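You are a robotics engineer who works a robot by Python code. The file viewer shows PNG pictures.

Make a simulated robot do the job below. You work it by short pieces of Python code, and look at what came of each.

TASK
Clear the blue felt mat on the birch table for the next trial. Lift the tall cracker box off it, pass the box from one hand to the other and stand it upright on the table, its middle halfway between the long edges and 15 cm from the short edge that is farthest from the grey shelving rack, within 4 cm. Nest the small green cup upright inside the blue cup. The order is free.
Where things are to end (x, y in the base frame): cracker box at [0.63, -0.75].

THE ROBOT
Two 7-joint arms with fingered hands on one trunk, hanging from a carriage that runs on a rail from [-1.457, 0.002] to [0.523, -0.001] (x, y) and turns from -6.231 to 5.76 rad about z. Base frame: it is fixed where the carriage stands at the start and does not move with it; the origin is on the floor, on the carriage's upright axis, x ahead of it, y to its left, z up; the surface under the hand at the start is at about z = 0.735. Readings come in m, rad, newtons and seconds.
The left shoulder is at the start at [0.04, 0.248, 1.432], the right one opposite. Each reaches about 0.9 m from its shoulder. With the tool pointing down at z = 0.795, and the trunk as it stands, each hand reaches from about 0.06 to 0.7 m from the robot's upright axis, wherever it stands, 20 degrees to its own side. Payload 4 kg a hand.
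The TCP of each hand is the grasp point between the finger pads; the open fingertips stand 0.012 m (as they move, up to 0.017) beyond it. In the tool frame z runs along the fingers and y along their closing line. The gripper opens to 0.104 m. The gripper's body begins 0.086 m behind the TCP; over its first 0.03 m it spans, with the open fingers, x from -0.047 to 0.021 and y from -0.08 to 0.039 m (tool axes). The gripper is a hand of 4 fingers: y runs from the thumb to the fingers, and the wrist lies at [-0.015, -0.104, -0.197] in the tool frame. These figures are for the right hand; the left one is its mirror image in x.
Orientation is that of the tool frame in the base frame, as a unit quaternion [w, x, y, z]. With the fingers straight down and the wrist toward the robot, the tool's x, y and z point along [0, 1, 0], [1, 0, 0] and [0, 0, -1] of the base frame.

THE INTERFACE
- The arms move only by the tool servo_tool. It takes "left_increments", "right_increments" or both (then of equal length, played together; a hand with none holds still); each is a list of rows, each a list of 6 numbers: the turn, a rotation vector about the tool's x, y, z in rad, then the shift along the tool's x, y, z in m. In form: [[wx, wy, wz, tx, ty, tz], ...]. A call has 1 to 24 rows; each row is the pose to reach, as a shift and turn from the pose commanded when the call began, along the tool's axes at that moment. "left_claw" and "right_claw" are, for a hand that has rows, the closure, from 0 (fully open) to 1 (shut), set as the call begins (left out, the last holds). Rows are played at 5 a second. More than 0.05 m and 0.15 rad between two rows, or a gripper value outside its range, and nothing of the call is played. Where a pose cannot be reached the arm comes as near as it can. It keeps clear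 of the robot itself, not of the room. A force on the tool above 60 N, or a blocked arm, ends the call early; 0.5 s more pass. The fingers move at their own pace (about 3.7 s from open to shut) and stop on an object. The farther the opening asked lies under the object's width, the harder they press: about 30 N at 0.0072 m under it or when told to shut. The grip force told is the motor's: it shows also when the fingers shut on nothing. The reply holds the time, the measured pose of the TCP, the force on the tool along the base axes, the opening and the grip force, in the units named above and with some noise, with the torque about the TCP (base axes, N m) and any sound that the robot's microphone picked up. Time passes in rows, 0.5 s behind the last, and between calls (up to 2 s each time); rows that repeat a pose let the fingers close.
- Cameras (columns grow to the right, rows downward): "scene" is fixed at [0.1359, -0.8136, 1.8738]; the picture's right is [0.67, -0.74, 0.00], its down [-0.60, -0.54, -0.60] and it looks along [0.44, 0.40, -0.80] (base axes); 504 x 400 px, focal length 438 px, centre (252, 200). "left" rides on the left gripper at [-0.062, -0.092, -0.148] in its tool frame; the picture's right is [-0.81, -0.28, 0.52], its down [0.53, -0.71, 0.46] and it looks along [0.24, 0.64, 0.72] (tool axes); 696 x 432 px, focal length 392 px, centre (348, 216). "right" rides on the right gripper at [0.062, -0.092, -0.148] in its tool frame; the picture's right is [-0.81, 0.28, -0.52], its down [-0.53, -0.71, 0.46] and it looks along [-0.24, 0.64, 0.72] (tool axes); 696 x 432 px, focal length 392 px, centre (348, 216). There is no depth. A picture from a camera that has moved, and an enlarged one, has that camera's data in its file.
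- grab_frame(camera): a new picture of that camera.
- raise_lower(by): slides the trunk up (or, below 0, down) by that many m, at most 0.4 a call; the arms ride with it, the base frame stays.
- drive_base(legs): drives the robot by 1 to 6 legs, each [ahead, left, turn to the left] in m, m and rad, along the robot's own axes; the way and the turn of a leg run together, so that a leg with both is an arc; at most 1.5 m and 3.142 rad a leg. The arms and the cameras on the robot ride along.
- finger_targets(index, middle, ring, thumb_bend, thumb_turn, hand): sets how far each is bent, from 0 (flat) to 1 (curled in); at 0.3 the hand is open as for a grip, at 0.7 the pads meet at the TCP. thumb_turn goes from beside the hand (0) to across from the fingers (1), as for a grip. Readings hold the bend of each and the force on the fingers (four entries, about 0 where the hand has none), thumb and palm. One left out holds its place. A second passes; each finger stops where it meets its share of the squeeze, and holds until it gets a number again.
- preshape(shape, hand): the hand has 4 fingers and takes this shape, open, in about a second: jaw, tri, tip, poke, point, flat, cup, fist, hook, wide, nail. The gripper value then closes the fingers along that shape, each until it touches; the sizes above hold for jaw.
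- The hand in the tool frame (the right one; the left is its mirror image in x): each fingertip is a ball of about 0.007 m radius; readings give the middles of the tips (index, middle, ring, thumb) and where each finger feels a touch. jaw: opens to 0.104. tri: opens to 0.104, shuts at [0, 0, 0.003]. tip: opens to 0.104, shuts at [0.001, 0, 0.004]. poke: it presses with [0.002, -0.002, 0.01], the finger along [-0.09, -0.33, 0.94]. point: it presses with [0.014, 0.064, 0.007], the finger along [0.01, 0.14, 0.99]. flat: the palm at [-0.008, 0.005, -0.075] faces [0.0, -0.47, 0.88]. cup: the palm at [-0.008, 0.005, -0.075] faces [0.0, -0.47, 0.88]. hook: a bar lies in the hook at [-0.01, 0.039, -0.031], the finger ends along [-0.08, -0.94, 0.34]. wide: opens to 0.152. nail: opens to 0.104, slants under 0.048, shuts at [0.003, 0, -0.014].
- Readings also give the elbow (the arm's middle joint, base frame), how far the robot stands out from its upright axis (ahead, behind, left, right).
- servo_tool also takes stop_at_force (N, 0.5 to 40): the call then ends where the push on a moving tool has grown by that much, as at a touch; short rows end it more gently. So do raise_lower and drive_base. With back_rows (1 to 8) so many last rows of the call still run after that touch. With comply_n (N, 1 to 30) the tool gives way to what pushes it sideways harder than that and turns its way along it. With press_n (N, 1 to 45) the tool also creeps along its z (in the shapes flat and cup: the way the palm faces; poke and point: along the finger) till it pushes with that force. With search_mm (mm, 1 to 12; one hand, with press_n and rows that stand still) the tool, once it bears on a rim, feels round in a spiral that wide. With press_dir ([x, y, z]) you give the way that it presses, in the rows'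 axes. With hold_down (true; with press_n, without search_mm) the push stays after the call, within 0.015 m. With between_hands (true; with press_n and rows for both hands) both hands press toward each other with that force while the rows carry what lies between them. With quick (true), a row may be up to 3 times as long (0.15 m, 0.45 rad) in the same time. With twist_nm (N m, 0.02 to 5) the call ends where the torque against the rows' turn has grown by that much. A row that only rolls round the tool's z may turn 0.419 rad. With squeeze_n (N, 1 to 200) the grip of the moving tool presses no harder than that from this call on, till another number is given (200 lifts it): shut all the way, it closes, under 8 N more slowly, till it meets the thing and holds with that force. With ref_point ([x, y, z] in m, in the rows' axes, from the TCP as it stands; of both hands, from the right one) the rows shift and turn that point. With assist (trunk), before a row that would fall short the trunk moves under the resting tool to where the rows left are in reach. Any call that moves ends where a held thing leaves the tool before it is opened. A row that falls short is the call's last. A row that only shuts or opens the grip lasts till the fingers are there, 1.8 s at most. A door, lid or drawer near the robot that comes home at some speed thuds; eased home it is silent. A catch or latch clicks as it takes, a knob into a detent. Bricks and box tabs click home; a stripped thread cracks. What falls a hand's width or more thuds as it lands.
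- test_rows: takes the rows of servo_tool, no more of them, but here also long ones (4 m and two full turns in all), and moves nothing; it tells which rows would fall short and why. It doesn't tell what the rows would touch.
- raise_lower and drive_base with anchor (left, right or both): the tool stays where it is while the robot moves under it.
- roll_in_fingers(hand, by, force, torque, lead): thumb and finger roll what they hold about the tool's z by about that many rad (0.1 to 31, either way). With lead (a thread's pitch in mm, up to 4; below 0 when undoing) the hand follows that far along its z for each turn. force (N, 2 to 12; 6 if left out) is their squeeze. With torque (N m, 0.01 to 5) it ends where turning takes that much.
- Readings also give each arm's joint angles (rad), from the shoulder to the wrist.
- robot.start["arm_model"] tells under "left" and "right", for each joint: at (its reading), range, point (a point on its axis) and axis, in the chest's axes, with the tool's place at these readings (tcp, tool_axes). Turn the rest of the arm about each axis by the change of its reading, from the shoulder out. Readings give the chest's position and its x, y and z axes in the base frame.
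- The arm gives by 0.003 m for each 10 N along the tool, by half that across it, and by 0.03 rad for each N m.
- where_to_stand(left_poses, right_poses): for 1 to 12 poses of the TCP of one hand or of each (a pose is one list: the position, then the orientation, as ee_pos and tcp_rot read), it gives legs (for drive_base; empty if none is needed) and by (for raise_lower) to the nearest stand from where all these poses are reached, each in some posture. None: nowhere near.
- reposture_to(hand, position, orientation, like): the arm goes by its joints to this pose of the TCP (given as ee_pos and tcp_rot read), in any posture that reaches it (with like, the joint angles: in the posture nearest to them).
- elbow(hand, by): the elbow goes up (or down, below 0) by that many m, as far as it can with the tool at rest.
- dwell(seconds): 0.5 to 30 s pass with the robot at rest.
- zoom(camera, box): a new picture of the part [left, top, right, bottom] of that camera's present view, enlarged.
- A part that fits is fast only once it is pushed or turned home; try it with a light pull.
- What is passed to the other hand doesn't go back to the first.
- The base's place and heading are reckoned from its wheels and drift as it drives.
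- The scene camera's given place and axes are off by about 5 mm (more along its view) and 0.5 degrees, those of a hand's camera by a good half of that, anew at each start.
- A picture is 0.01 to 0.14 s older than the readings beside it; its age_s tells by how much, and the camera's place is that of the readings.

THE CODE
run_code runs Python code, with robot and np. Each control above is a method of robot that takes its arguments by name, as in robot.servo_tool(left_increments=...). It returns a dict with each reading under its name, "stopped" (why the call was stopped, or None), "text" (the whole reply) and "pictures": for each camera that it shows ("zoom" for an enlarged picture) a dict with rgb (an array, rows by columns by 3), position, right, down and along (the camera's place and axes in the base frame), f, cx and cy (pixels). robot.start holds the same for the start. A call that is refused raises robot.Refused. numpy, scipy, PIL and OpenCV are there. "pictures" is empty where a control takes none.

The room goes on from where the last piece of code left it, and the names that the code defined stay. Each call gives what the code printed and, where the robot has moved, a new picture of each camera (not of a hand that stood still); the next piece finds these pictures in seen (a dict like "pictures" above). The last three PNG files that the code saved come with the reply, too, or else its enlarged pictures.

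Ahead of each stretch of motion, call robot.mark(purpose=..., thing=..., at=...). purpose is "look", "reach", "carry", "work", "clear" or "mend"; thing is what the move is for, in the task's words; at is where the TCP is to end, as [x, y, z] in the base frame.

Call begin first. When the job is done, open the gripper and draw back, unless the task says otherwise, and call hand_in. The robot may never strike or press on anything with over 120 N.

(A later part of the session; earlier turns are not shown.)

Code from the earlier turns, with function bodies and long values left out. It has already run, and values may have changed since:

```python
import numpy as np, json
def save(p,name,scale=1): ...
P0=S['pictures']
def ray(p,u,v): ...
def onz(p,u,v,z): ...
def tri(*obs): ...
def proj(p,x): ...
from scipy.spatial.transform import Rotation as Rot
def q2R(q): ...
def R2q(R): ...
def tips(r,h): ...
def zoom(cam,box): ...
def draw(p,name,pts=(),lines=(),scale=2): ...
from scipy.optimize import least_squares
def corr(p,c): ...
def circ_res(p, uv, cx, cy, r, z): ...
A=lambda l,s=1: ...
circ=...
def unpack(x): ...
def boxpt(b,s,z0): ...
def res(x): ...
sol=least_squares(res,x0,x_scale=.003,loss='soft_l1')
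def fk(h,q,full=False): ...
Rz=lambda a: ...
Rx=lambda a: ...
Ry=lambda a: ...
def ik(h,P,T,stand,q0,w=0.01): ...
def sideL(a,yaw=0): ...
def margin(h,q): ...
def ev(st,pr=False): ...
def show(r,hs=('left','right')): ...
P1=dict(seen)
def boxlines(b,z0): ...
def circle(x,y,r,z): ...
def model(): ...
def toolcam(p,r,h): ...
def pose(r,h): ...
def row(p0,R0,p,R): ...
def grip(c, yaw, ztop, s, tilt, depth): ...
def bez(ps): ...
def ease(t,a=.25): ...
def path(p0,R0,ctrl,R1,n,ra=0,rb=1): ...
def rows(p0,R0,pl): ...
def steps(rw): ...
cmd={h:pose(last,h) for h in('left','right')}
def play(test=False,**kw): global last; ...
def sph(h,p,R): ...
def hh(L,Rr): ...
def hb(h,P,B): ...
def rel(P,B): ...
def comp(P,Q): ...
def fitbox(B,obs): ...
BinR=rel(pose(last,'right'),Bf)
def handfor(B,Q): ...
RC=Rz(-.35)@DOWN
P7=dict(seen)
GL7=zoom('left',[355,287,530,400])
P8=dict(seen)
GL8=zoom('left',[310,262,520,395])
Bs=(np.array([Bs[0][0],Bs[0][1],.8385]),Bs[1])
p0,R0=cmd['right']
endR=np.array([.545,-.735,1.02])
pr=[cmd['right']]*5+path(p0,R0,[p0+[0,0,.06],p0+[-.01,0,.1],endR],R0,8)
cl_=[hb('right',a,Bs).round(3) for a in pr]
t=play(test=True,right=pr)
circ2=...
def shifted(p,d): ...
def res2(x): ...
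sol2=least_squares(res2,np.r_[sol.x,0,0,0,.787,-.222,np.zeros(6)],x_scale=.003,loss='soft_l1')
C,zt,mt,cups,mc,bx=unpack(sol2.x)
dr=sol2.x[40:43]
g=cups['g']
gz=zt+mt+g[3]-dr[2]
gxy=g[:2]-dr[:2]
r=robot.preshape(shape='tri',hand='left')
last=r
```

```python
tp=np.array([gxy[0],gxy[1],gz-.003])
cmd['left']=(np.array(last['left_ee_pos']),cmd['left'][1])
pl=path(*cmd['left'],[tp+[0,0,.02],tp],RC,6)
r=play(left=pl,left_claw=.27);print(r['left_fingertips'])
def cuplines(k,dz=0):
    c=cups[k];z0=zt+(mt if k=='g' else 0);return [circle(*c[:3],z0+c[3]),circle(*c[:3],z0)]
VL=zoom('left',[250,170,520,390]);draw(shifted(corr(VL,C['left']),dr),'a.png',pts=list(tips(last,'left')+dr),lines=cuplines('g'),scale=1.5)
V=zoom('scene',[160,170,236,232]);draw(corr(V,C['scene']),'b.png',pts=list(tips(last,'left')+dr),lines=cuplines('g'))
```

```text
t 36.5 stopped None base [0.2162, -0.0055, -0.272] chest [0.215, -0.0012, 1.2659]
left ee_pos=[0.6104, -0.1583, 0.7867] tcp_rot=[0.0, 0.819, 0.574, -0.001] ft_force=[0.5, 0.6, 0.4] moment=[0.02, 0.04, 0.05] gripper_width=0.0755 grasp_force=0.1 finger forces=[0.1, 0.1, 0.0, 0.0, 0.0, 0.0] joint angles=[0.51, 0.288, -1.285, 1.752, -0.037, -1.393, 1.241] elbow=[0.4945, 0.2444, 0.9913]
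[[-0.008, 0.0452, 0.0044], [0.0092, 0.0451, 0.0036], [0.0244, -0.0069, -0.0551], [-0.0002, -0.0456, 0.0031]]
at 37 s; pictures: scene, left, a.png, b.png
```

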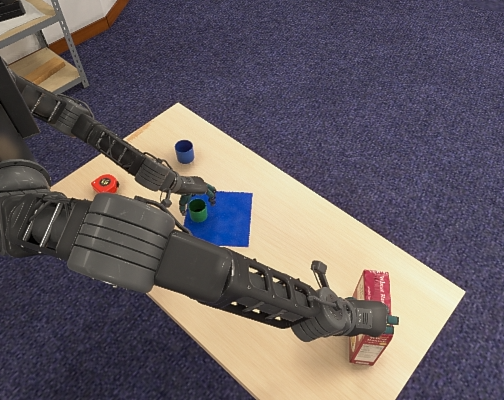

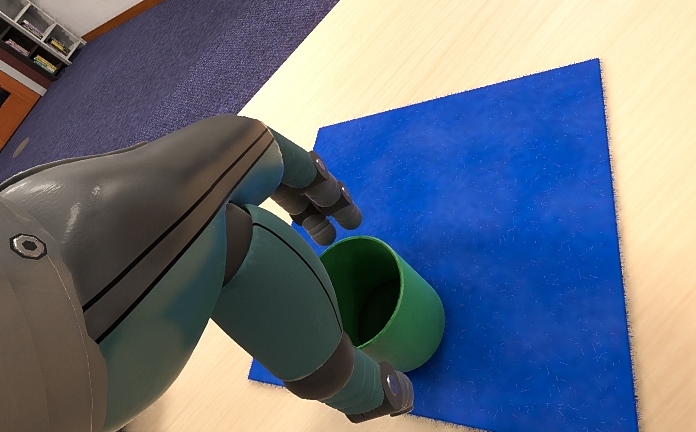

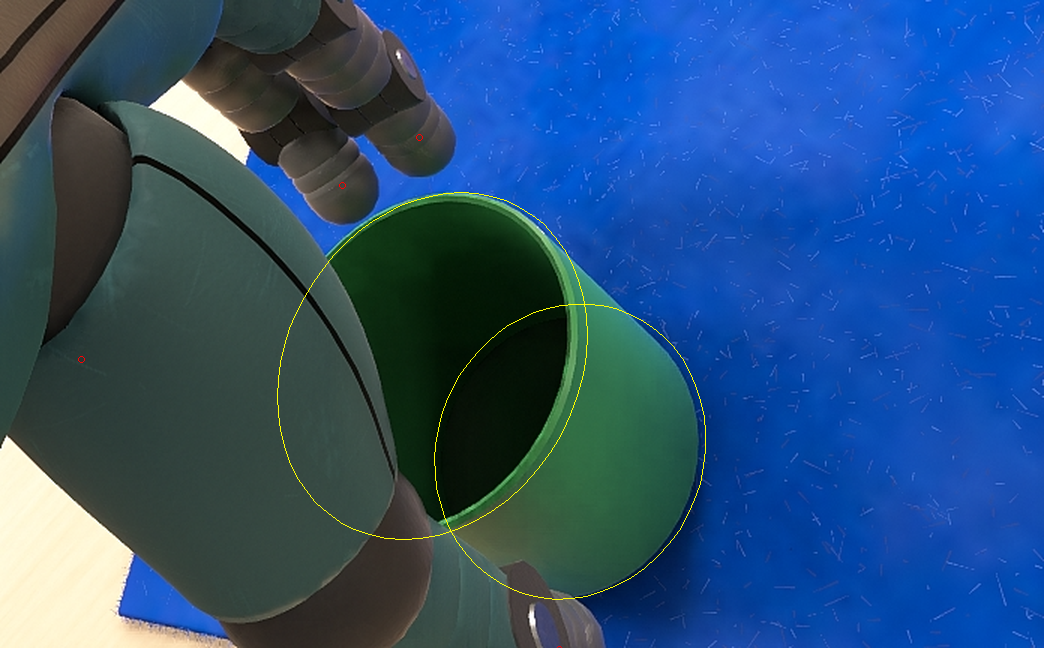

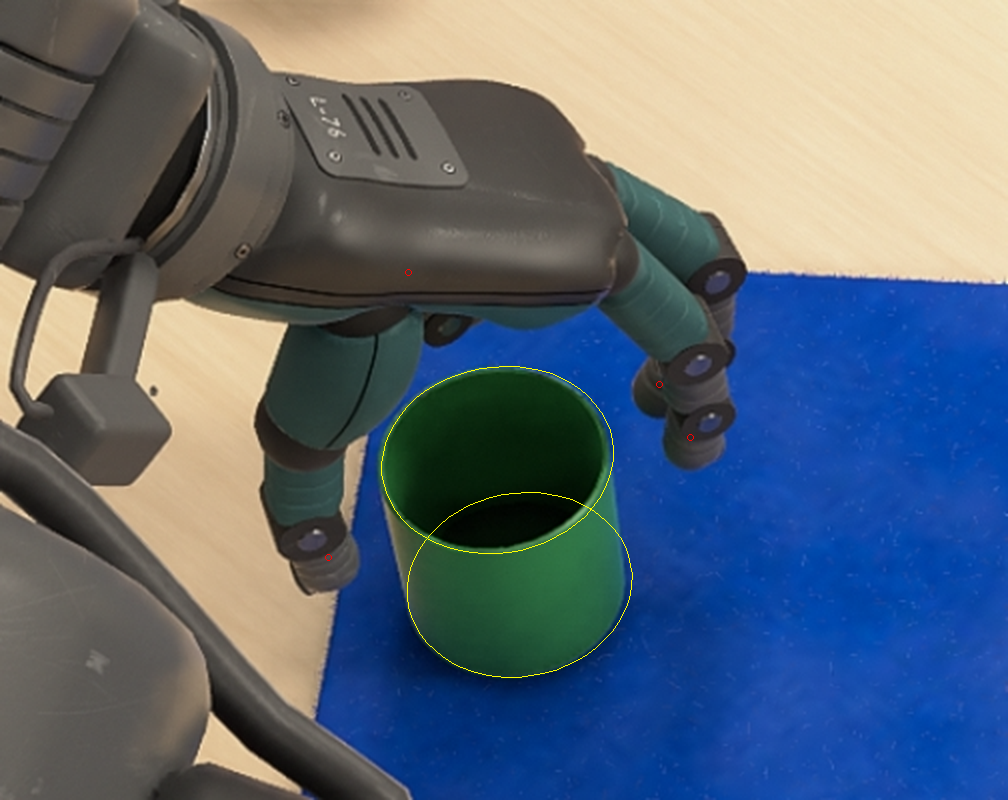

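```python
R9=last
def fitcup_tool(pic,r_,rim,bot,k='g',free_tilt=False,x0=(0,0,-.004)):
    pc=toolcam(corr(pic,C['left']),r_,'left');c=cups[k]
    def f(x):
        o=list(circ_res(pc,rim,x[0],x[1],c[2],x[2]))+list(circ_res(pc,bot,x[0]+x[3],x[1]+x[4],c[2],x[2]+c[3]))
        return np.r_[o,x[3:]*(10 if free_tilt else 1e4)]
    s=least_squares(f,np.r_[x0,0,0],x_scale=.001);print('cup in tool',s.x,'res',np.abs(s.fun).max().round(2));return s.x
x=fitcup_tool(VL,R9,A([(350,233),(400,202),(450,194),(510,207),(560,260),(577,335),(562,412),(520,478),(470,517)],1.5),A([(670,360),(697,440),(680,518),(630,579)],1.5))
d=np.clip([x[0]-.0003,x[1],x[2]+.003],-.004,.004);print(d)
tp=cmd['left'][0]+RC@d
r=play(left=[(tp,RC)]*5,left_claw=1,squeeze_n=8);print(r['left_fingertips'])
VL=zoom('left',[250,170,520,390]);draw(shifted(corr(VL,C['left']),dr),'a.png',pts=list(tips(last,'left')+dr),scale=1.5)
```

```text
cup in tool [ 0.0029 -0.0003 -0.006   0.     -0.    ] res 1.17
[ 0.0026 -0.0003 -0.003 ]
t 38.0 stopped None base [0.2162, -0.0055, -0.272] chest [0.215, -0.0012, 1.2659]
left ee_pos=[0.6105, -0.1549, 0.7908] tcp_rot=[0.0, 0.819, 0.574, -0.001] ft_force=[0.5, 0.0, 0.5] moment=[0.0, -0.03, 0.01] gripper_width=0.0509 grasp_force=7.8 finger forces=[0.8, 0.4, 0.1, 0.1, 1.2, 0.0] joint angles=[0.51, 0.297, -1.281, 1.768, -0.033, -1.398, 1.237] elbow=[0.4973, 0.2462, 0.994]
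  > left_mean force: [-0.2, -0.12, 0.02]
  > left_touch: [[-0.0076, 0.0259, 0.004], [0.0072, 0.0252, 0.0043], -, [-0.0011, -0.0277, 0.0034]]
  > right_mean force: [0.04, 0.05, 0.11]
[[-0.0092, 0.0326, 0.0044], [0.0083, 0.0321, 0.0038], [0.0244, -0.0069, -0.0551], [0.0001, -0.0345, 0.0041]]
at 38 s; pictures: scene, left, a.png
```

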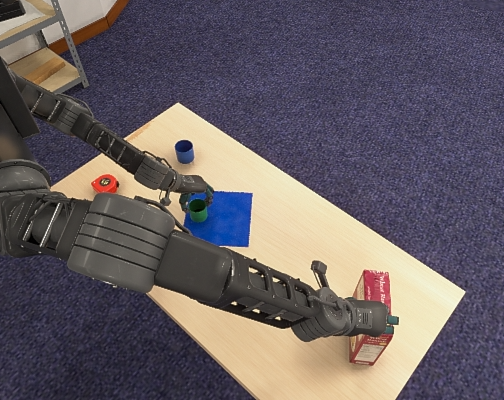

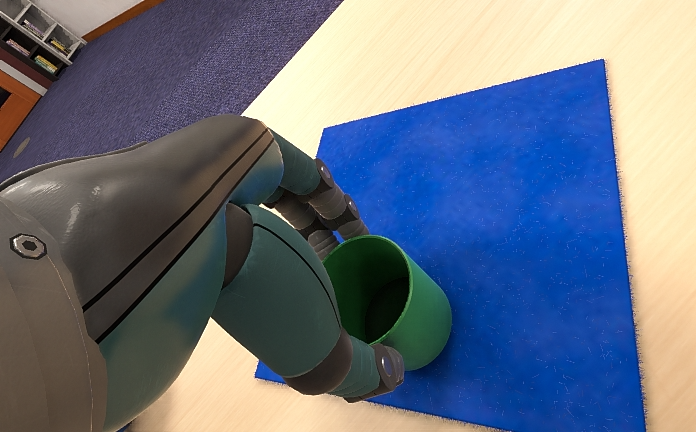

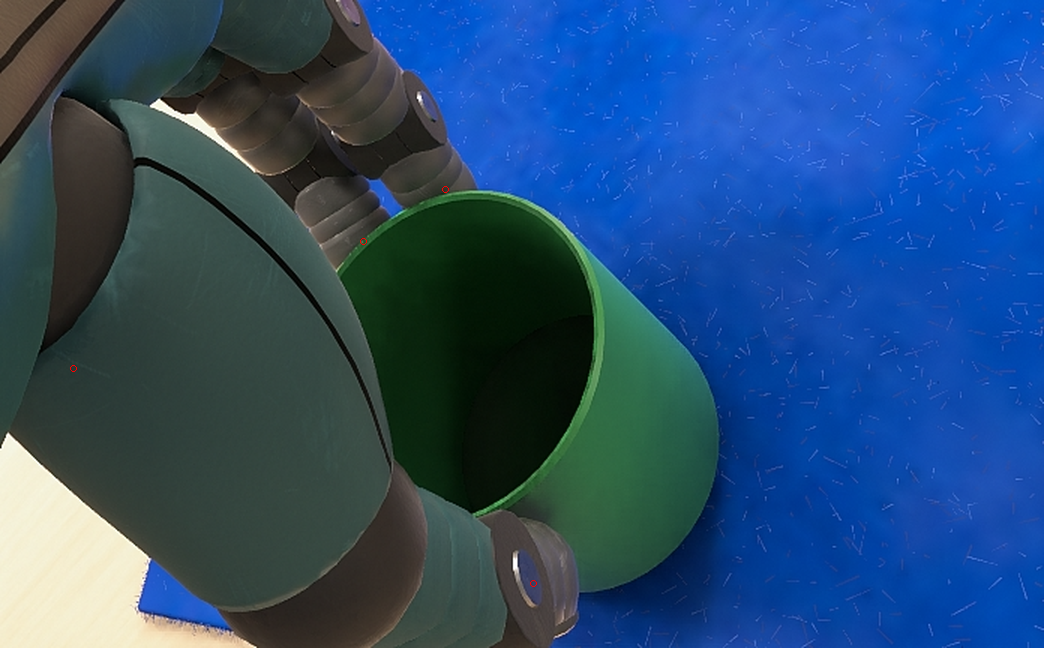

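```python
R10=last;VL10=VL
b=cups['b'];hov=np.array([b[0]-dr[0],b[1]-dr[1]+.0007,.856])
p0=cmd['left'][0]
pl=[cmd['left']]+path(p0,RC,[p0+[0,0,.11],hov+[-.02,-.03,.06],hov],RC,15)
for p,_ in pl[8:]: print(p,np.linalg.norm(p[:2]-hov[:2]).round(3))
t=play(test=True,left=pl)
if 'every row is in reach' in t['text']:
    robot.mark(purpose='carry',thing='small green cup',at=[float(hov[0]),float(hov[1]),.806])
    r=play(left=pl);print(r['left_fingertips'])
    VL=zoom('left',[270,215,540,400]);draw(shifted(corr(VL,C['left']),dr),'a.png',scale=1.5)
    V=zoom('scene',[150,115,218,170]);draw(corr(V,C['scene']),'b.png')
```

```text
[ 0.6793 -0.0519  0.8886] 0.133
[ 0.6947 -0.0287  0.8908] 0.105
[ 0.7101 -0.0055  0.8899] 0.077
[0.7253 0.0175 0.8855] 0.05
[0.7388 0.0378 0.8771] 0.025
[0.7475 0.0509 0.8672] 0.01
[0.7518 0.0573 0.8591] 0.002
[0.7529 0.059  0.856 ] 0.0
{'left_increments': (np.float64(0.0), np.float64(0.028))}
every row is in reach
left fingertips at the last pose, as now bent (base frame): [[0.78, 0.038, 0.851], [0.786, 0.055, 0.85], [0.755, 0.084, 0.909], [0.72, 0.07, 0.851]]
t 41.5 stopped None base [0.2162, -0.0055, -0.272] chest [0.2148, -0.0, 1.266]
left ee_pos=[0.7544, 0.0577, 0.8551] tcp_rot=[0.0, 0.819, 0.574, -0.001] ft_force=[-0.1, -0.7, 0.0] moment=[0.0, -0.01, 0.03] gripper_width=0.0469 grasp_force=8.4 finger forces=[3.8, 3.4, 0.0, 0.1, 6.9, 0.1] joint angles=[0.518, 0.902, -0.969, 1.991, 0.405, -1.119, 0.96] elbow=[0.5039, 0.4254, 1.0802]
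  > left_touch: [[-0.0082, 0.0251, 0.0037], [0.0075, 0.0253, 0.004], -, [-0.0011, -0.0258, 0.0034]]
[[-0.0085, 0.0302, 0.0044], [0.0087, 0.0296, 0.0034], [0.0255, -0.0051, -0.065], [-0.0014, -0.0328, 0.0028]]
at 42 s; pictures: scene, left, a.png, b.png
```

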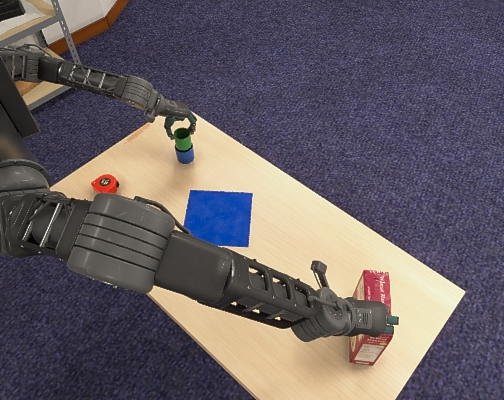

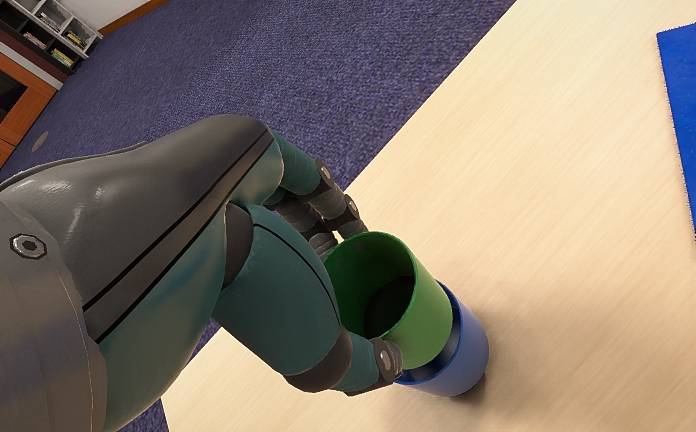

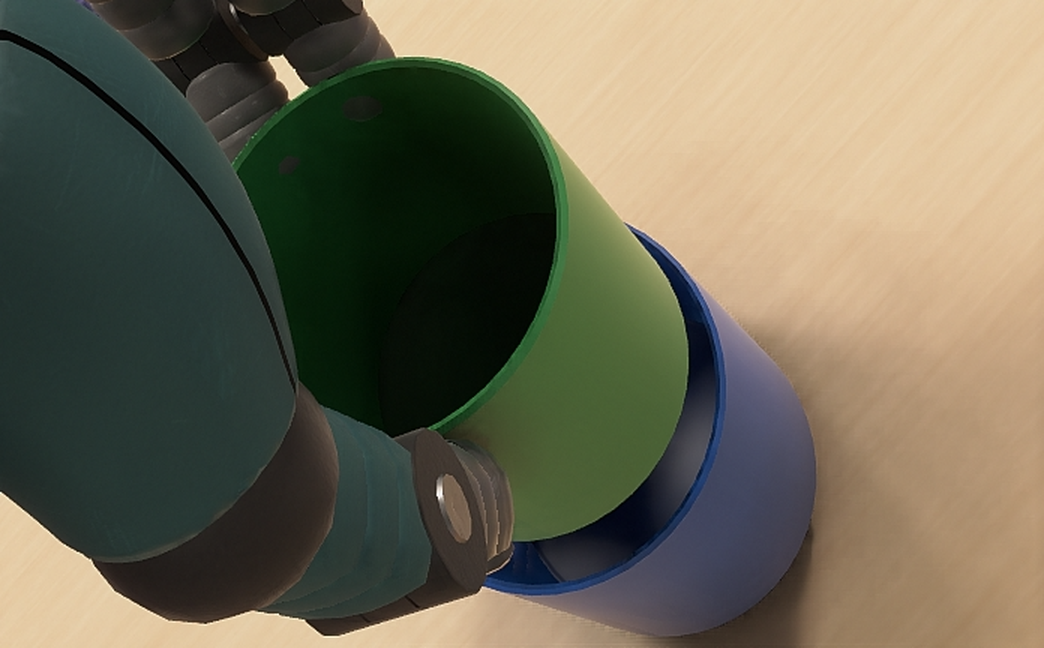

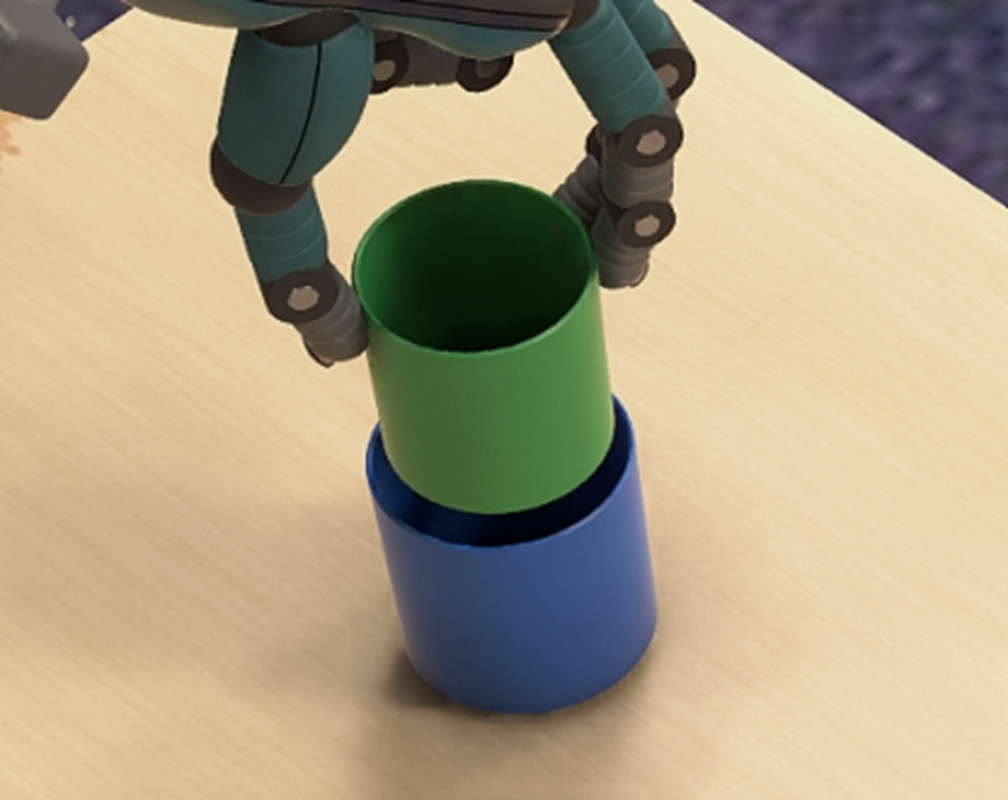

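```python
R11=last;VL11=VL;V11=V
oL=dict(gt=A([(240,157),(300,93),(360,64),(415,57),(480,71),(535,118),(565,185),(565,260),(540,333),(495,398),(460,424)],1.5),gb=A([(660,268),(682,312),(688,365),(675,430),(640,487),(590,524),(540,540)],1.5),bt=A([(645,233),(690,277),(718,335),(724,395),(710,465),(675,528),(620,574),(550,595),(500,591)],1.5),bb=A([(790,382),(812,435),(815,485),(795,560),(750,611),(680,636)],1.5))
oS=dict(gt=A([(352,277),(375,222),(430,188),(485,180),(550,195),(590,235),(597,265),(570,318),(515,347),(460,354),(400,340),(365,312)],2),gb=A([(395,470),(440,503),(495,514),(555,502),(600,467)],2),bt=A([(366,462),(374,432),(395,515),(440,541),(490,548),(560,536),(615,495),(636,445),(625,408)],2),bb=A([(425,678),(470,705),(520,713),(590,698),(640,660)],2))
g,b=cups['g'],cups['b']
def f(x,use=(0,1)):
    gt=x[0:3];gb=x[3:5];r=[]
    cs_={'gt':(gt[0],gt[1],g[2],gt[2]),'gb':(gb[0],gb[1],g[2],gt[2]-g[3]),'bt':(b[0],b[1],b[2],zt+b[3]),'bb':(b[0],b[1],b[2],zt)}
    for i,(pic,o) in enumerate([(shifted(corr(VL,C['left']),dr+x[5:8]),oL),(shifted(corr(V,C['scene']),x[8:11]),oS)]):
        if i in use:
            for k in o:r+=list(circ_res(pic,o[k],*cs_[k])*pic['f']/400/1.)
    return np.r_[r,x[5:8]/.002,x[8:11]/.001,(gt[2]-(last['left_ee_pos'][2]+.0025))/.0015]
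for use in[(0,1),(0,),(1,)]:
    s=least_squares(f,np.r_[.753,.057,.858,.753,.057,np.zeros(6)],x_scale=.001,args=(use,))
    print(use,'top off',s.x[:2]-b[:2],'bottom off',s.x[3:5]-b[:2],'gap',round(s.x[2]-g[3]-zt-b[3],4),'cam',s.x[5:],'rms',np.sqrt(np.mean(s.fun**2)).round(2))
    if use==(0,1): sx=s.x.copy()
L=[circle(sx[0],sx[1],g[2],sx[2]),circle(sx[3],sx[4],g[2],sx[2]-g[3])]+cuplines('b')
draw(shifted(corr(VL,C['left']),dr+sx[5:8]),'a.png',lines=L,scale=1.5);draw(shifted(corr(V,C['scene']),sx[8:11]),'b.png',lines=L)
```

```text
(0, 1) top off [-0.0008 -0.0043] bottom off [ 0.     -0.0024] gap 0.0112 cam [-0.0008 -0.0011 -0.0021 -0.0001  0.0004 -0.0004] rms 0.87
(0,) top off [-0.0006 -0.0044] bottom off [ 0.0002 -0.0023] gap 0.011 cam [-0.0008 -0.0011 -0.002   0.      0.      0.    ] rms 0.8
(1,) top off [-0.0018 -0.0052] bottom off [-0.0016 -0.0045] gap 0.0129 cam [-0.      0.     -0.     -0.0004  0.0002 -0.0002] rms 0.59
at 42 s; pictures: a.png, b.png
```

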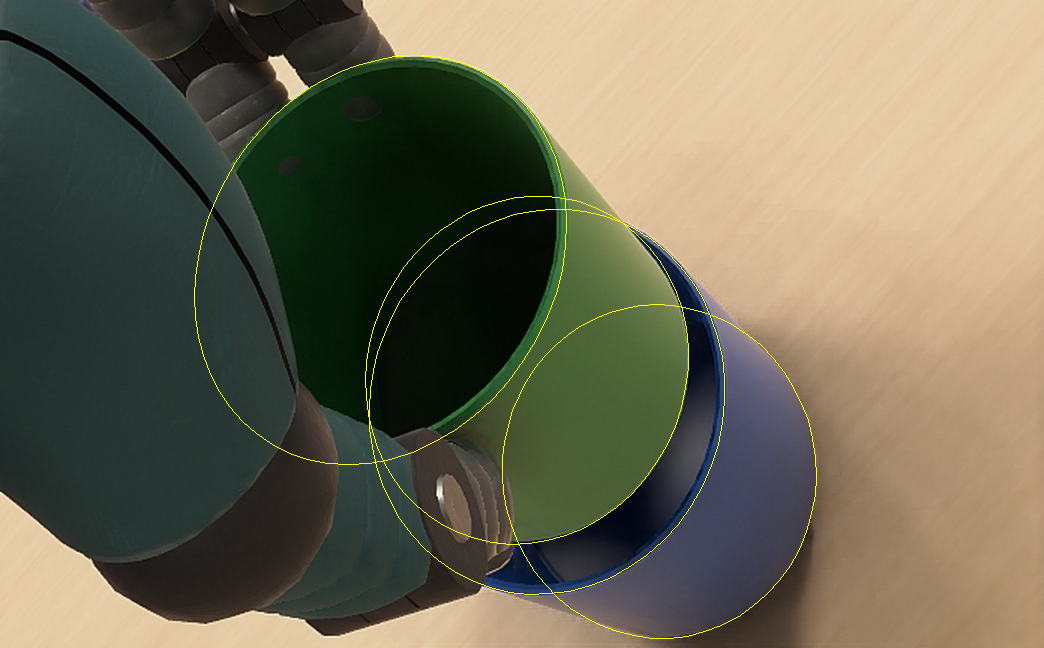

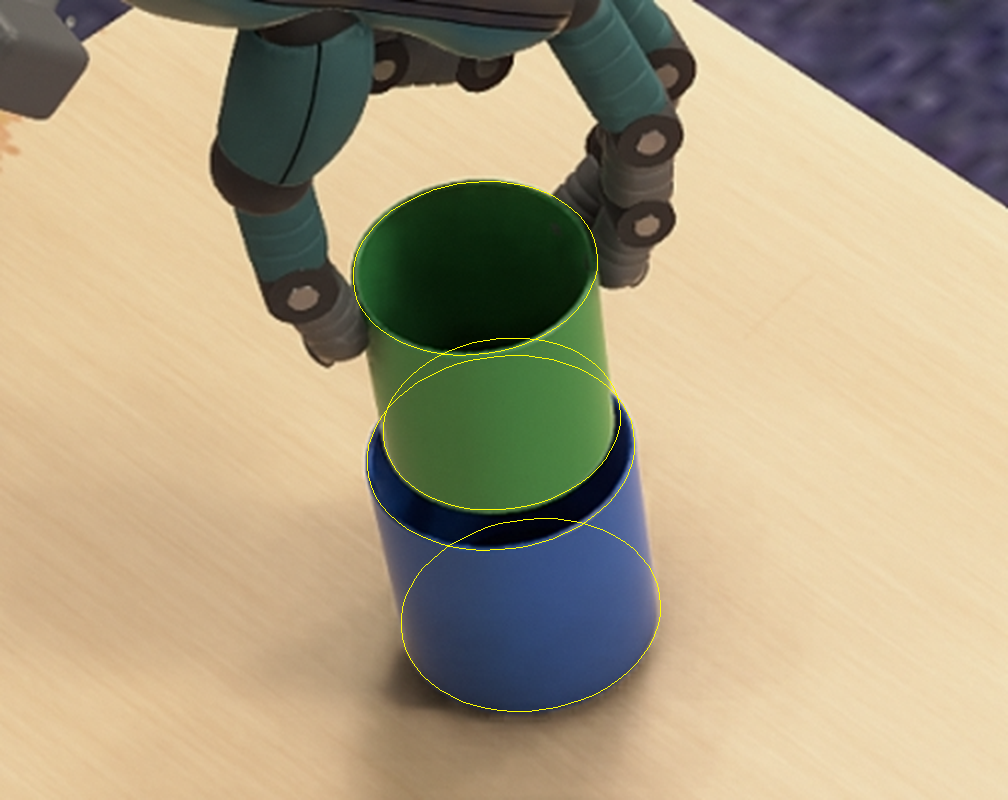

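```python
rim10=A([(345,264),(400,214),(440,196),(480,191),(530,202),(575,240),(600,300),(602,355),(585,420),(545,475),(505,506)],1.5);bot10=A([(690,356),(712,398),(719,445),(708,495),(675,550),(630,581),(590,591)],1.5)
fitcup_tool(VL10,R10,rim10,bot10,free_tilt=True);fitcup_tool(VL11,R11,oL['gt'],oL['gb'],free_tilt=True)
def snap(pic,cx,cy,r,z,uv,w=3.5):
    from scipy.ndimage import map_coordinates,gaussian_filter
    im=gaussian_filter(np.asarray(pic['rgb'],float),(.7,.7,0));out=[]
    gfun=lambda u,v:np.hypot(*(onz(pic,u,v,z)[:2]-[cx,cy]))
    for u,v in uv:
        n=np.array([gfun(u+.5,v)-gfun(u-.5,v),gfun(u,v+.5)-gfun(u,v-.5)]);n/=np.linalg.norm(n)
        s=np.arange(-w,w+.01,.1);pr=np.stack([map_coordinates(im[...,c],[v+s*n[1]-.5,u+s*n[0]-.5],order=3) for c in range(3)],1)
        k=np.argmax(np.linalg.norm(np.gradient(pr,axis=0),axis=1));out.append([u+s[k]*n[0],v+s[k]*n[1]])
    return np.array(out)
gv=[(corr(p,C[cam]),top,uv) for cam,p,k,top,uv in circ+circ2 if k=='g']+[(corr(VL10,C['left']),1,rim10),(corr(VL10,C['left']),0,bot10)]
bv=[(corr(p,C[cam]),top,uv) for cam,p,k,top,uv in circ if k=='b'][:4]
oS2=dict(oS);oS2['gb']=np.vstack([oS['gb'],A([(384,443),(614,425),(611,447)],2)]);oS2['bb']=np.vstack([oS['bb'],A([(407,646),(656,610),(653,635)],2)])
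def F(x):
    rgt,rgb_,hg,rbt,rbb,hb_=x[11:17];r=[]
    cs_={'gt':(x[0],x[1],rgt,x[2]),'gb':(x[3],x[4],rgb_,x[2]-hg),'bt':(b[0],b[1],rbt,zt+hb_),'bb':(b[0],b[1],rbb,zt)}
    for pic,o in[(shifted(corr(VL11,C['left']),dr+x[5:8]),oL),(shifted(corr(V11,C['scene']),x[8:11]),oS2)]:
        for k in o:r+=list(circ_res(pic,o[k],*cs_[k])*pic['f']/400)
    off=x[17:].reshape(-1,3)
    for i,(pic,top,uv) in enumerate(gv): r+=list(circ_res(shifted(pic,off[i//2]),uv,g[0],g[1],rgt if top else rgb_,zt+mt+top*hg)*pic['f']/400)
    for i,(pic,top,uv) in enumerate(bv): r+=list(circ_res(shifted(pic,off[len(gv)//2+i//2]),uv,b[0],b[1],rbt if top else rbb,zt+top*hb_)*pic['f']/400)
    return np.r_[r,x[5:8]/.002,x[8:11]/.001,(x[2]-(last['left_ee_pos'][2]+.003))/.002,off.ravel()/.0015]
s=least_squares(F,np.r_[sx,g[2],g[2],g[3],b[2],b[2],b[3],np.zeros(3*(len(gv)+len(bv))//2)],x_scale=.001)
sx2=s.x;print('top off',s.x[:2]-b[:2],'bottom off',s.x[3:5]-b[:2],'gap',round(s.x[2]-s.x[13]-zt-s.x[16],4),'dims',s.x[11:17],'cam',s.x[5:11],'rms',np.sqrt(np.mean(s.fun**2)).round(2))
print(np.sqrt(np.diag(np.linalg.inv(s.jac.T@s.jac)))[:17])
```

```text
cup in tool [ 0.0004  0.0036  0.0016  0.0004 -0.0004] res 0.77
cup in tool [-0.0029 -0.0002 -0.0026  0.0023  0.    ] res 0.83
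top off [-0.001  -0.0044] bottom off [-0.0004 -0.0025] gap 0.0098 dims [0.0274 0.0267 0.0536 0.0312 0.0308 0.0572] cam [-0.0005 -0.001  -0.0019  0.0001  0.0005 -0.    ] rms 0.76
[0.0002 0.0002 0.0004 0.0002 0.0002 0.0002 0.0001 0.0006 0.0004 0.0006 0.0007 0.     0.0001 0.0002 0.0001 0.0002 0.0003]
at 42 s; pictures: none, as the robot has not moved
```

```python
ax=np.array([sx2[3]-sx2[0],sx2[4]-sx2[1],-sx2[13]]);ax/=np.linalg.norm(ax)
w=np.cross(ax,[0,0,-1.]);Rn=Rot.from_rotvec(w).as_matrix()@RC
p0=cmd['left'][0];sh=np.array([.0009,.0042,0])
pl=[]
for fr,dz in[(.45,.0005),(.9,.002),(1,.005),(1,.009),(1,.014),(1,.019),(1,.024),(1,.029),(1,.034),(1,.039),(1,.043),(1,.0455)]:
    pl.append((p0+sh*fr-[0,0,dz],Rot.from_rotvec(w*fr).as_matrix()@RC))
r=play(left=pl,stop_at_force=2.5);print(r['left_fingertips'])
VL=zoom('left',[270,205,540,400]);draw(VL,'a.png',scale=1.5)
V=zoom('scene',[150,120,218,175]);draw(corr(V,C['scene']),'b.png',lines=cuplines('b'))
```

```text
t 44.4 stopped None base [0.2162, -0.0055, -0.272] chest [0.2148, -0.0001, 1.266]
left ee_pos=[0.7542, 0.0615, 0.8089] tcp_rot=[0.012, 0.819, 0.574, -0.016] ft_force=[-0.2, 0.3, 0.2] moment=[-0.02, -0.02, 0.0] gripper_width=0.0468 grasp_force=8.0 finger forces=[4.0, 3.3, 0.1, 0.0, 7.1, 0.0] joint angles=[0.454, 0.88, -0.977, 1.895, 0.358, -0.988, 0.97] elbow=[0.4951, 0.4223, 1.0744]
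  > left_touch: [[-0.0083, 0.0263, 0.0035], [0.0073, 0.025, 0.0043], -, [-0.0007, -0.0271, 0.0031]]
[[-0.0085, 0.0302, 0.0044], [0.0087, 0.0296, 0.0034], [0.0255, -0.0051, -0.065], [0.0003, -0.0331, 0.0028]]
at 44 s; pictures: scene, left, a.png, b.png
```

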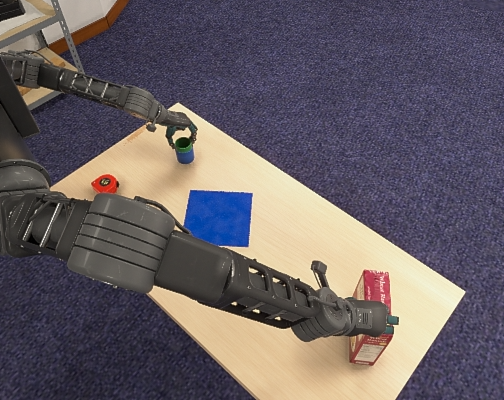

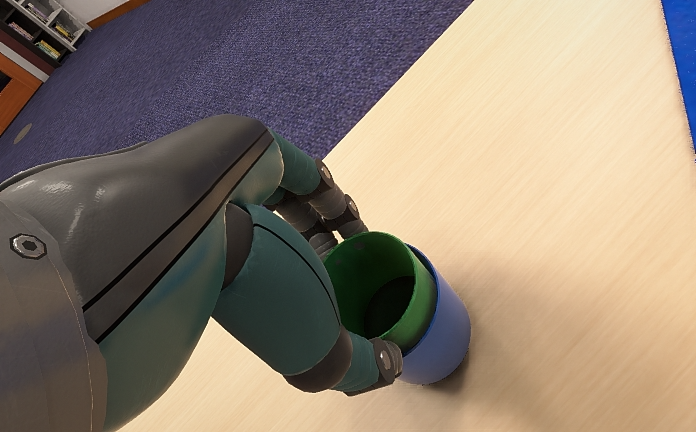

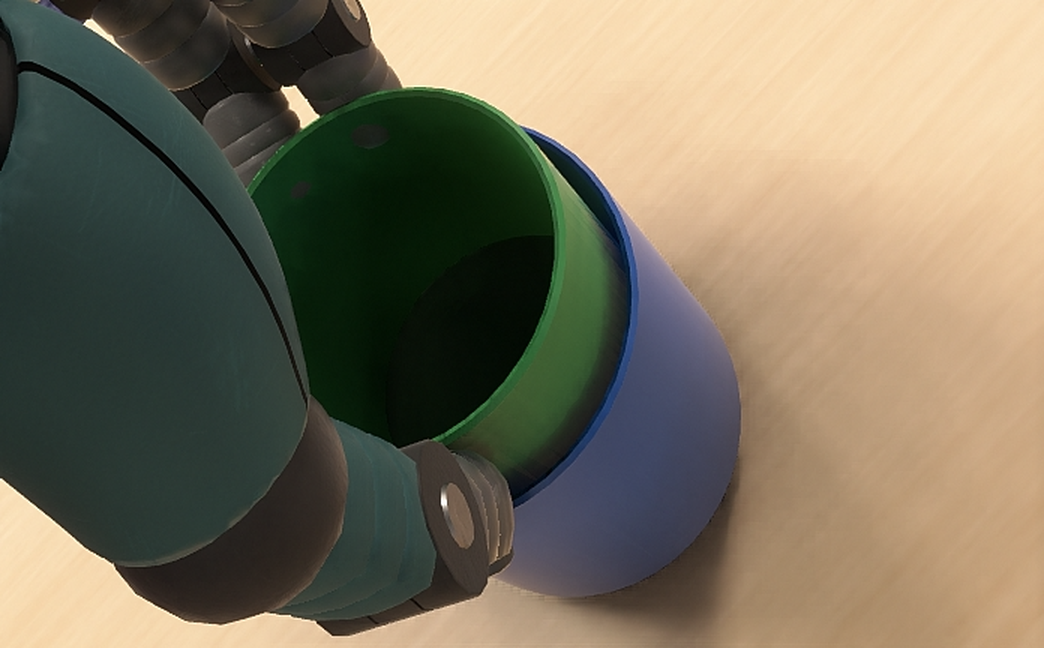

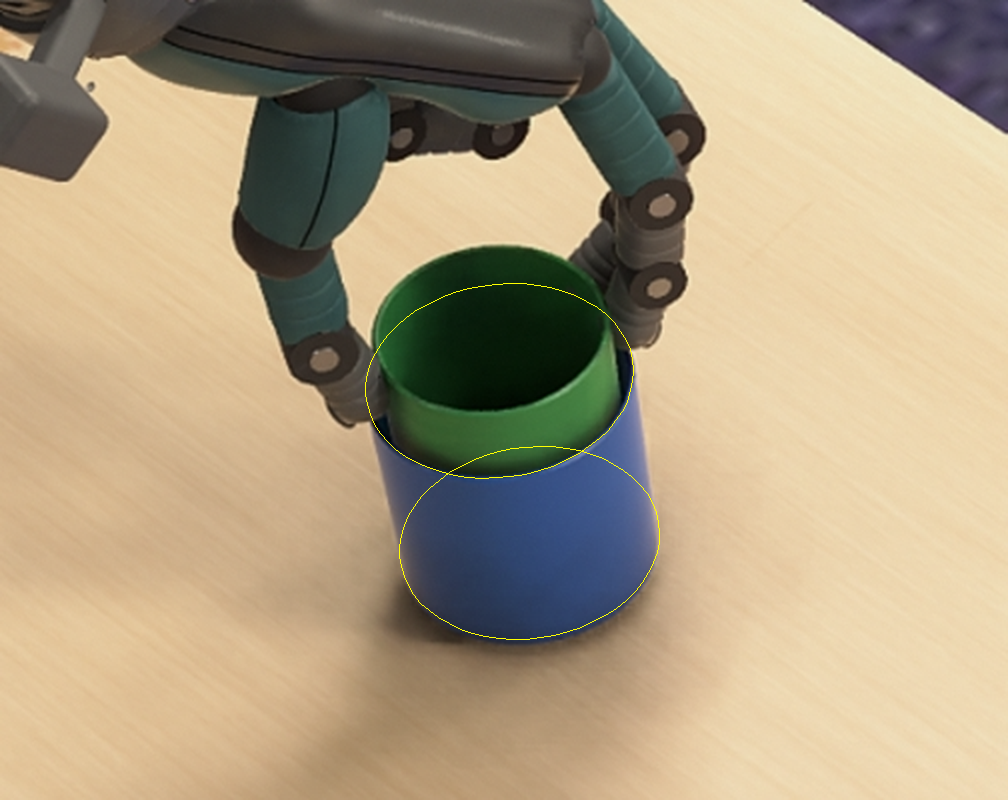

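```python
p0,R0=cmd['left'];endL=np.array([.665,.065,.94])
pl=[cmd['left']]*4+path(p0,R0,[p0+[0,0,.08],endL],RC,8,.2,1)
t=play(test=True,left=pl)
if 'every row is in reach' in t['text']:
    robot.mark(purpose='clear',thing='small green cup',at=endL.tolist())
    r=play(left=pl,left_claw=.25)
    VL0=robot.grab_frame(camera='left')['pictures']['left'];u,v=proj(corr(VL0,C['left']),[b[0],b[1],.77])
    VL=zoom('left',[u-110,v-70,u+110,v+70]);draw(VL,'a.png',scale=1.5)
    V=zoom('scene',[150,125,218,180]);draw(corr(V,C['scene']),'b.png')
    V2=zoom('scene',[70,110,280,265]);draw(corr(V2,C['scene']),'c.png',pts=[[*m,zt+mt] for m in mc])
```

```text
{'left_increments': (np.float64(0.008), np.float64(0.028))}
every row is in reach
left fingertips at the last pose, as now bent (base frame): [[0.691, 0.045, 0.935], [0.696, 0.063, 0.935], [0.669, 0.09, 1.003], [0.634, 0.076, 0.936]]
t 48.0 stopped None base [0.2162, -0.0055, -0.272] chest [0.2149, 0.0004, 1.2651]
left ee_pos=[0.6641, 0.0658, 0.9389] tcp_rot=[0.002, 0.819, 0.573, -0.001] ft_force=[0.2, 0.6, 0.1] moment=[-0.02, 0.01, 0.0] gripper_width=0.0807 grasp_force=0.1 finger forces=[0.0, 0.1, 0.0, 0.0, 0.1, 0.0] joint angles=[0.489, 1.047, -0.906, 2.395, 0.44, -1.367, 1.093] elbow=[0.4921, 0.4572, 1.1152]
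at 48 s; pictures: scene, left, a.png, b.png, c.png
```

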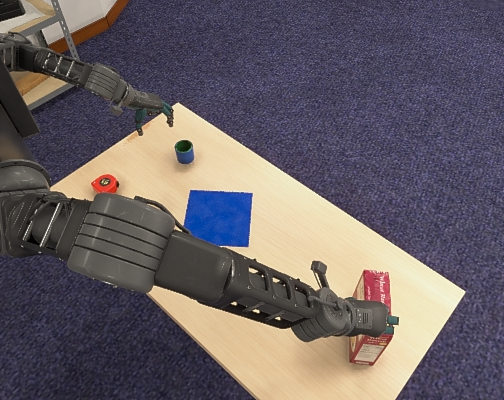

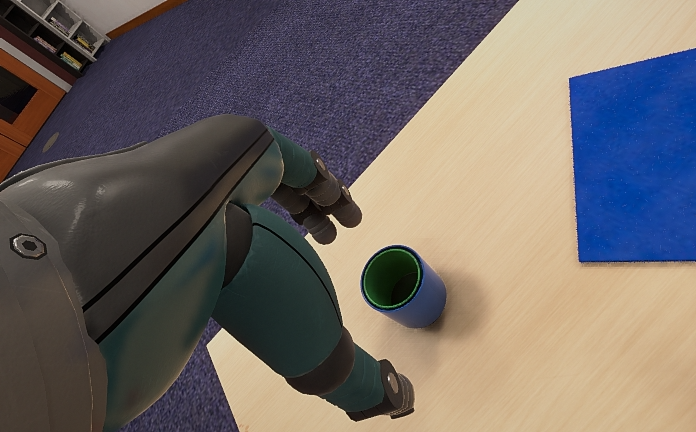

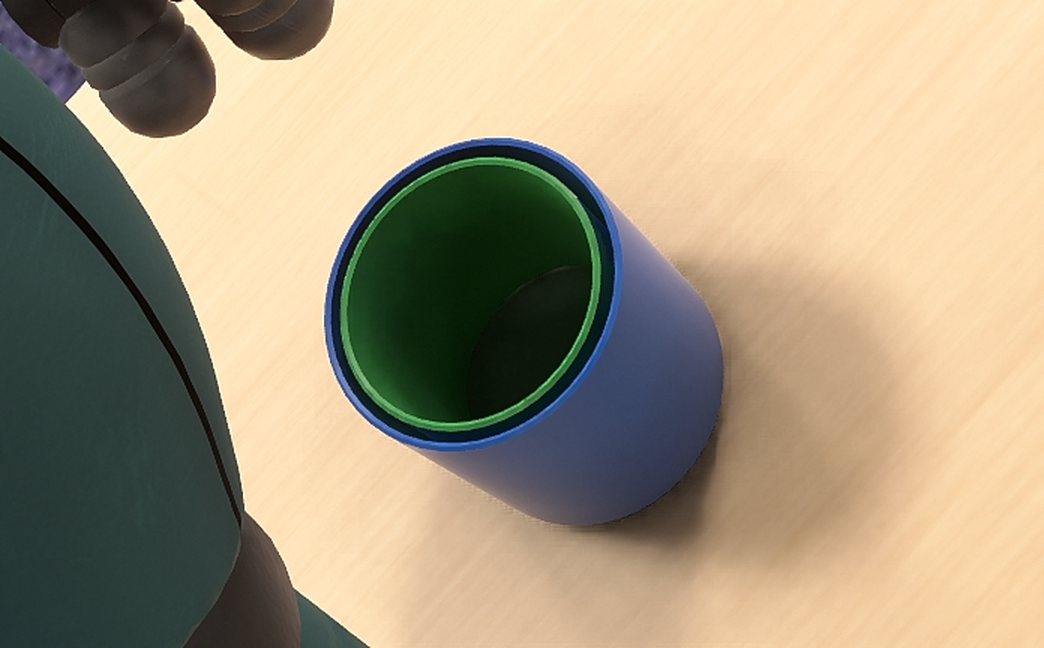

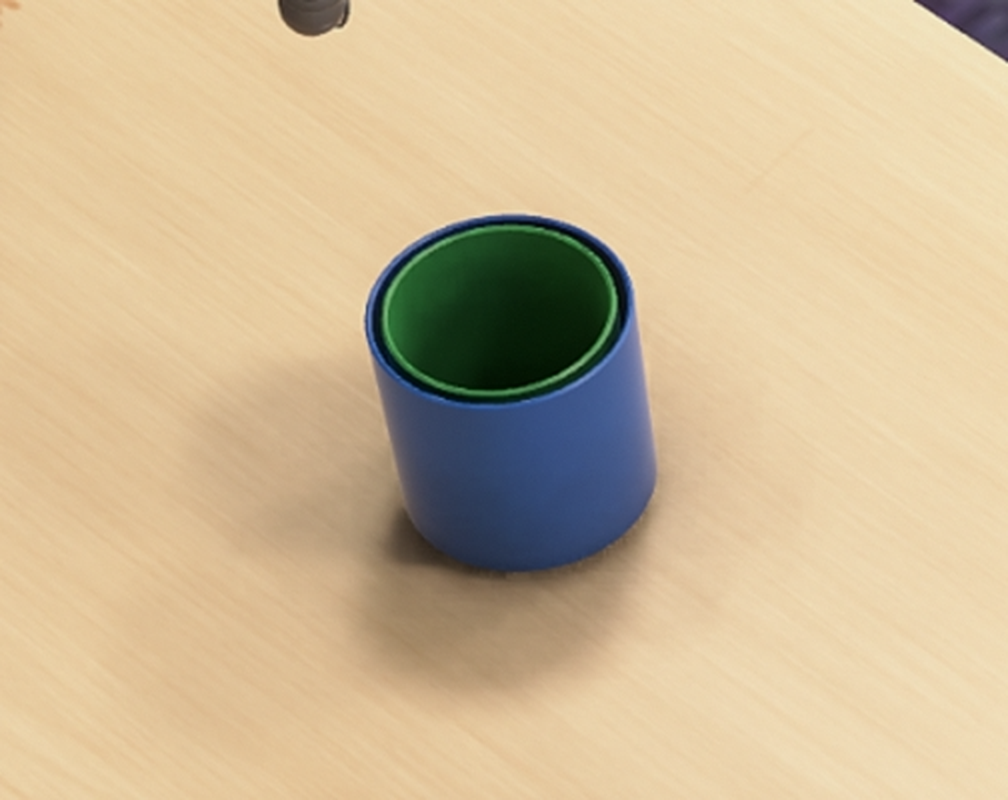

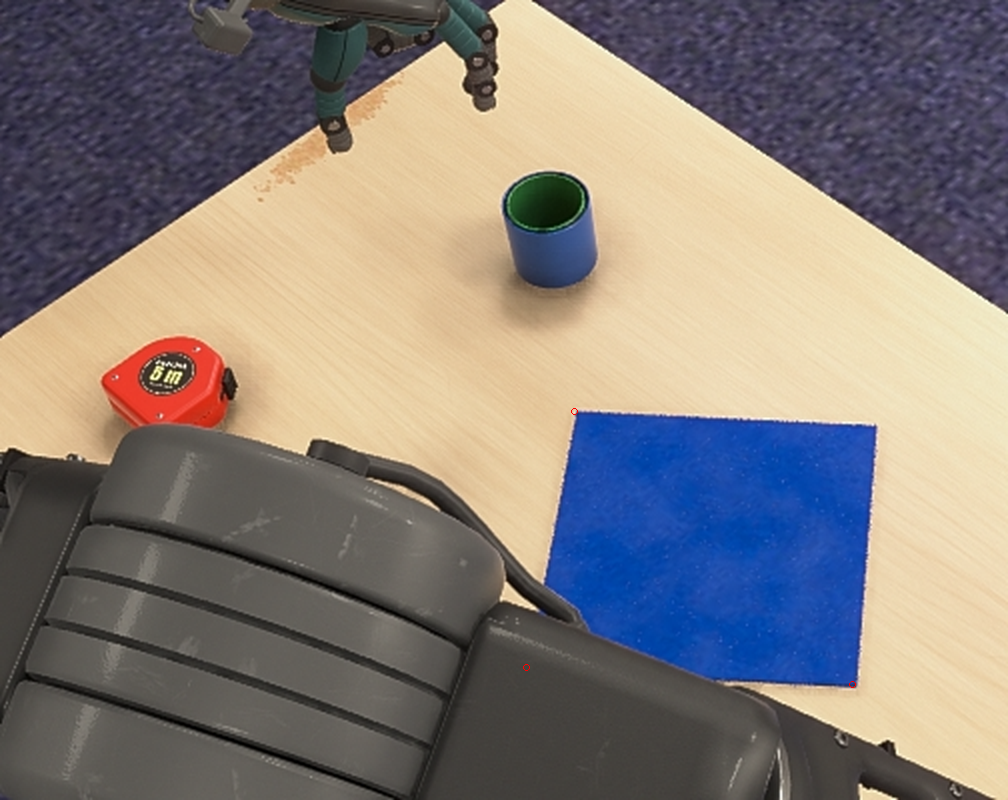

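```python
V=zoom('scene',[310,245,480,385]);VR=robot.grab_frame(camera='right')['pictures']['right']
Bf=fitbox(Bs,[('scene',V,(-1,1,1),A((330,141),2)),('scene',V,(1,1,1),A((466,154),2)),('scene',V,(1,-1,1),A((493,524),2)),('scene',V,(-1,-1,-1),A((246,674),2)),('scene',V,(1,-1,-1),A((378,689),2)),('right',VR,(1,1,1),A((195,184))),('right',VR,(-1,1,1),A((151,237))),('right',VR,(-1,1,-1),A((194,349)))])
sc=corr(P0['scene'],C['scene']);T=[onz(sc,*uv,zt)[:2] for uv in[(179,102),(465,292),(43,192),(257,399),(396,399)]]
def dl(p,a,b_): d=(b_-a)/np.linalg.norm(b_-a);e=p-a;return abs(d[0]*e[1]-d[1]*e[0])
c=Bf[0][:2];print('box',Bf[0],Rot.from_matrix(Bf[1]).as_euler('ZYX',degrees=True),'long edges',dl(c,T[0],T[1]),dl(c,T[2],T[3]),'short edge',dl(c,T[1],T[4]),'hand gap',hb('right',pose(last,'right'),Bf))
draw(corr(V,C['scene']),'a.png',lines=blines(Bf));draw(corr(VR,C['right']),'b.png',lines=blines(Bf),scale=1)
```

```text
box shift [ 0.0013 -0.0005  0.0016] turn deg [-0.2556 -0.0258 -0.2088] res mm 2.09
box [ 0.6301 -0.7497  0.8401] [-55.0904   0.0895  -0.6768] long edges 0.2967606764382036 0.30390094036760273 short edge 0.15420269513726556 hand gap 0.05369826921948436
at 48 s; pictures: a.png, b.png
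```

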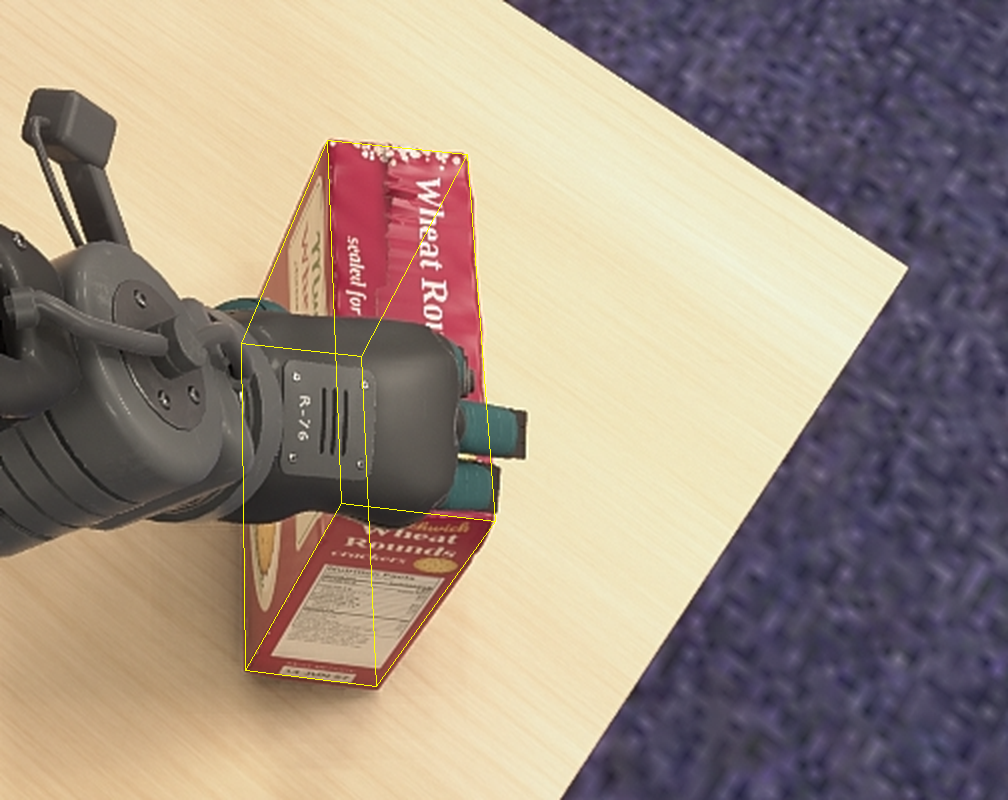

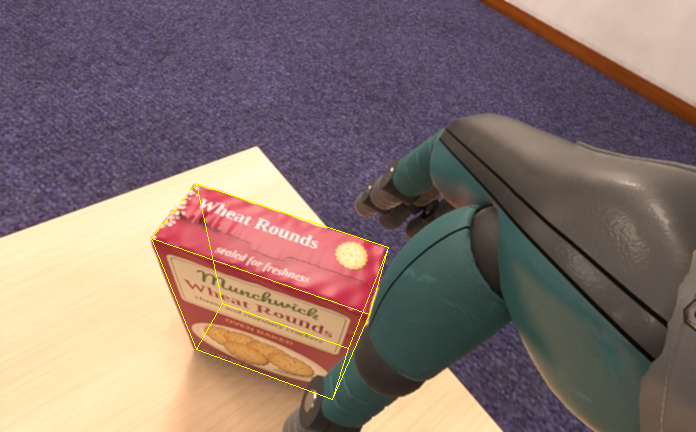

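Request:
hand_in()

```text
Handed in.
```

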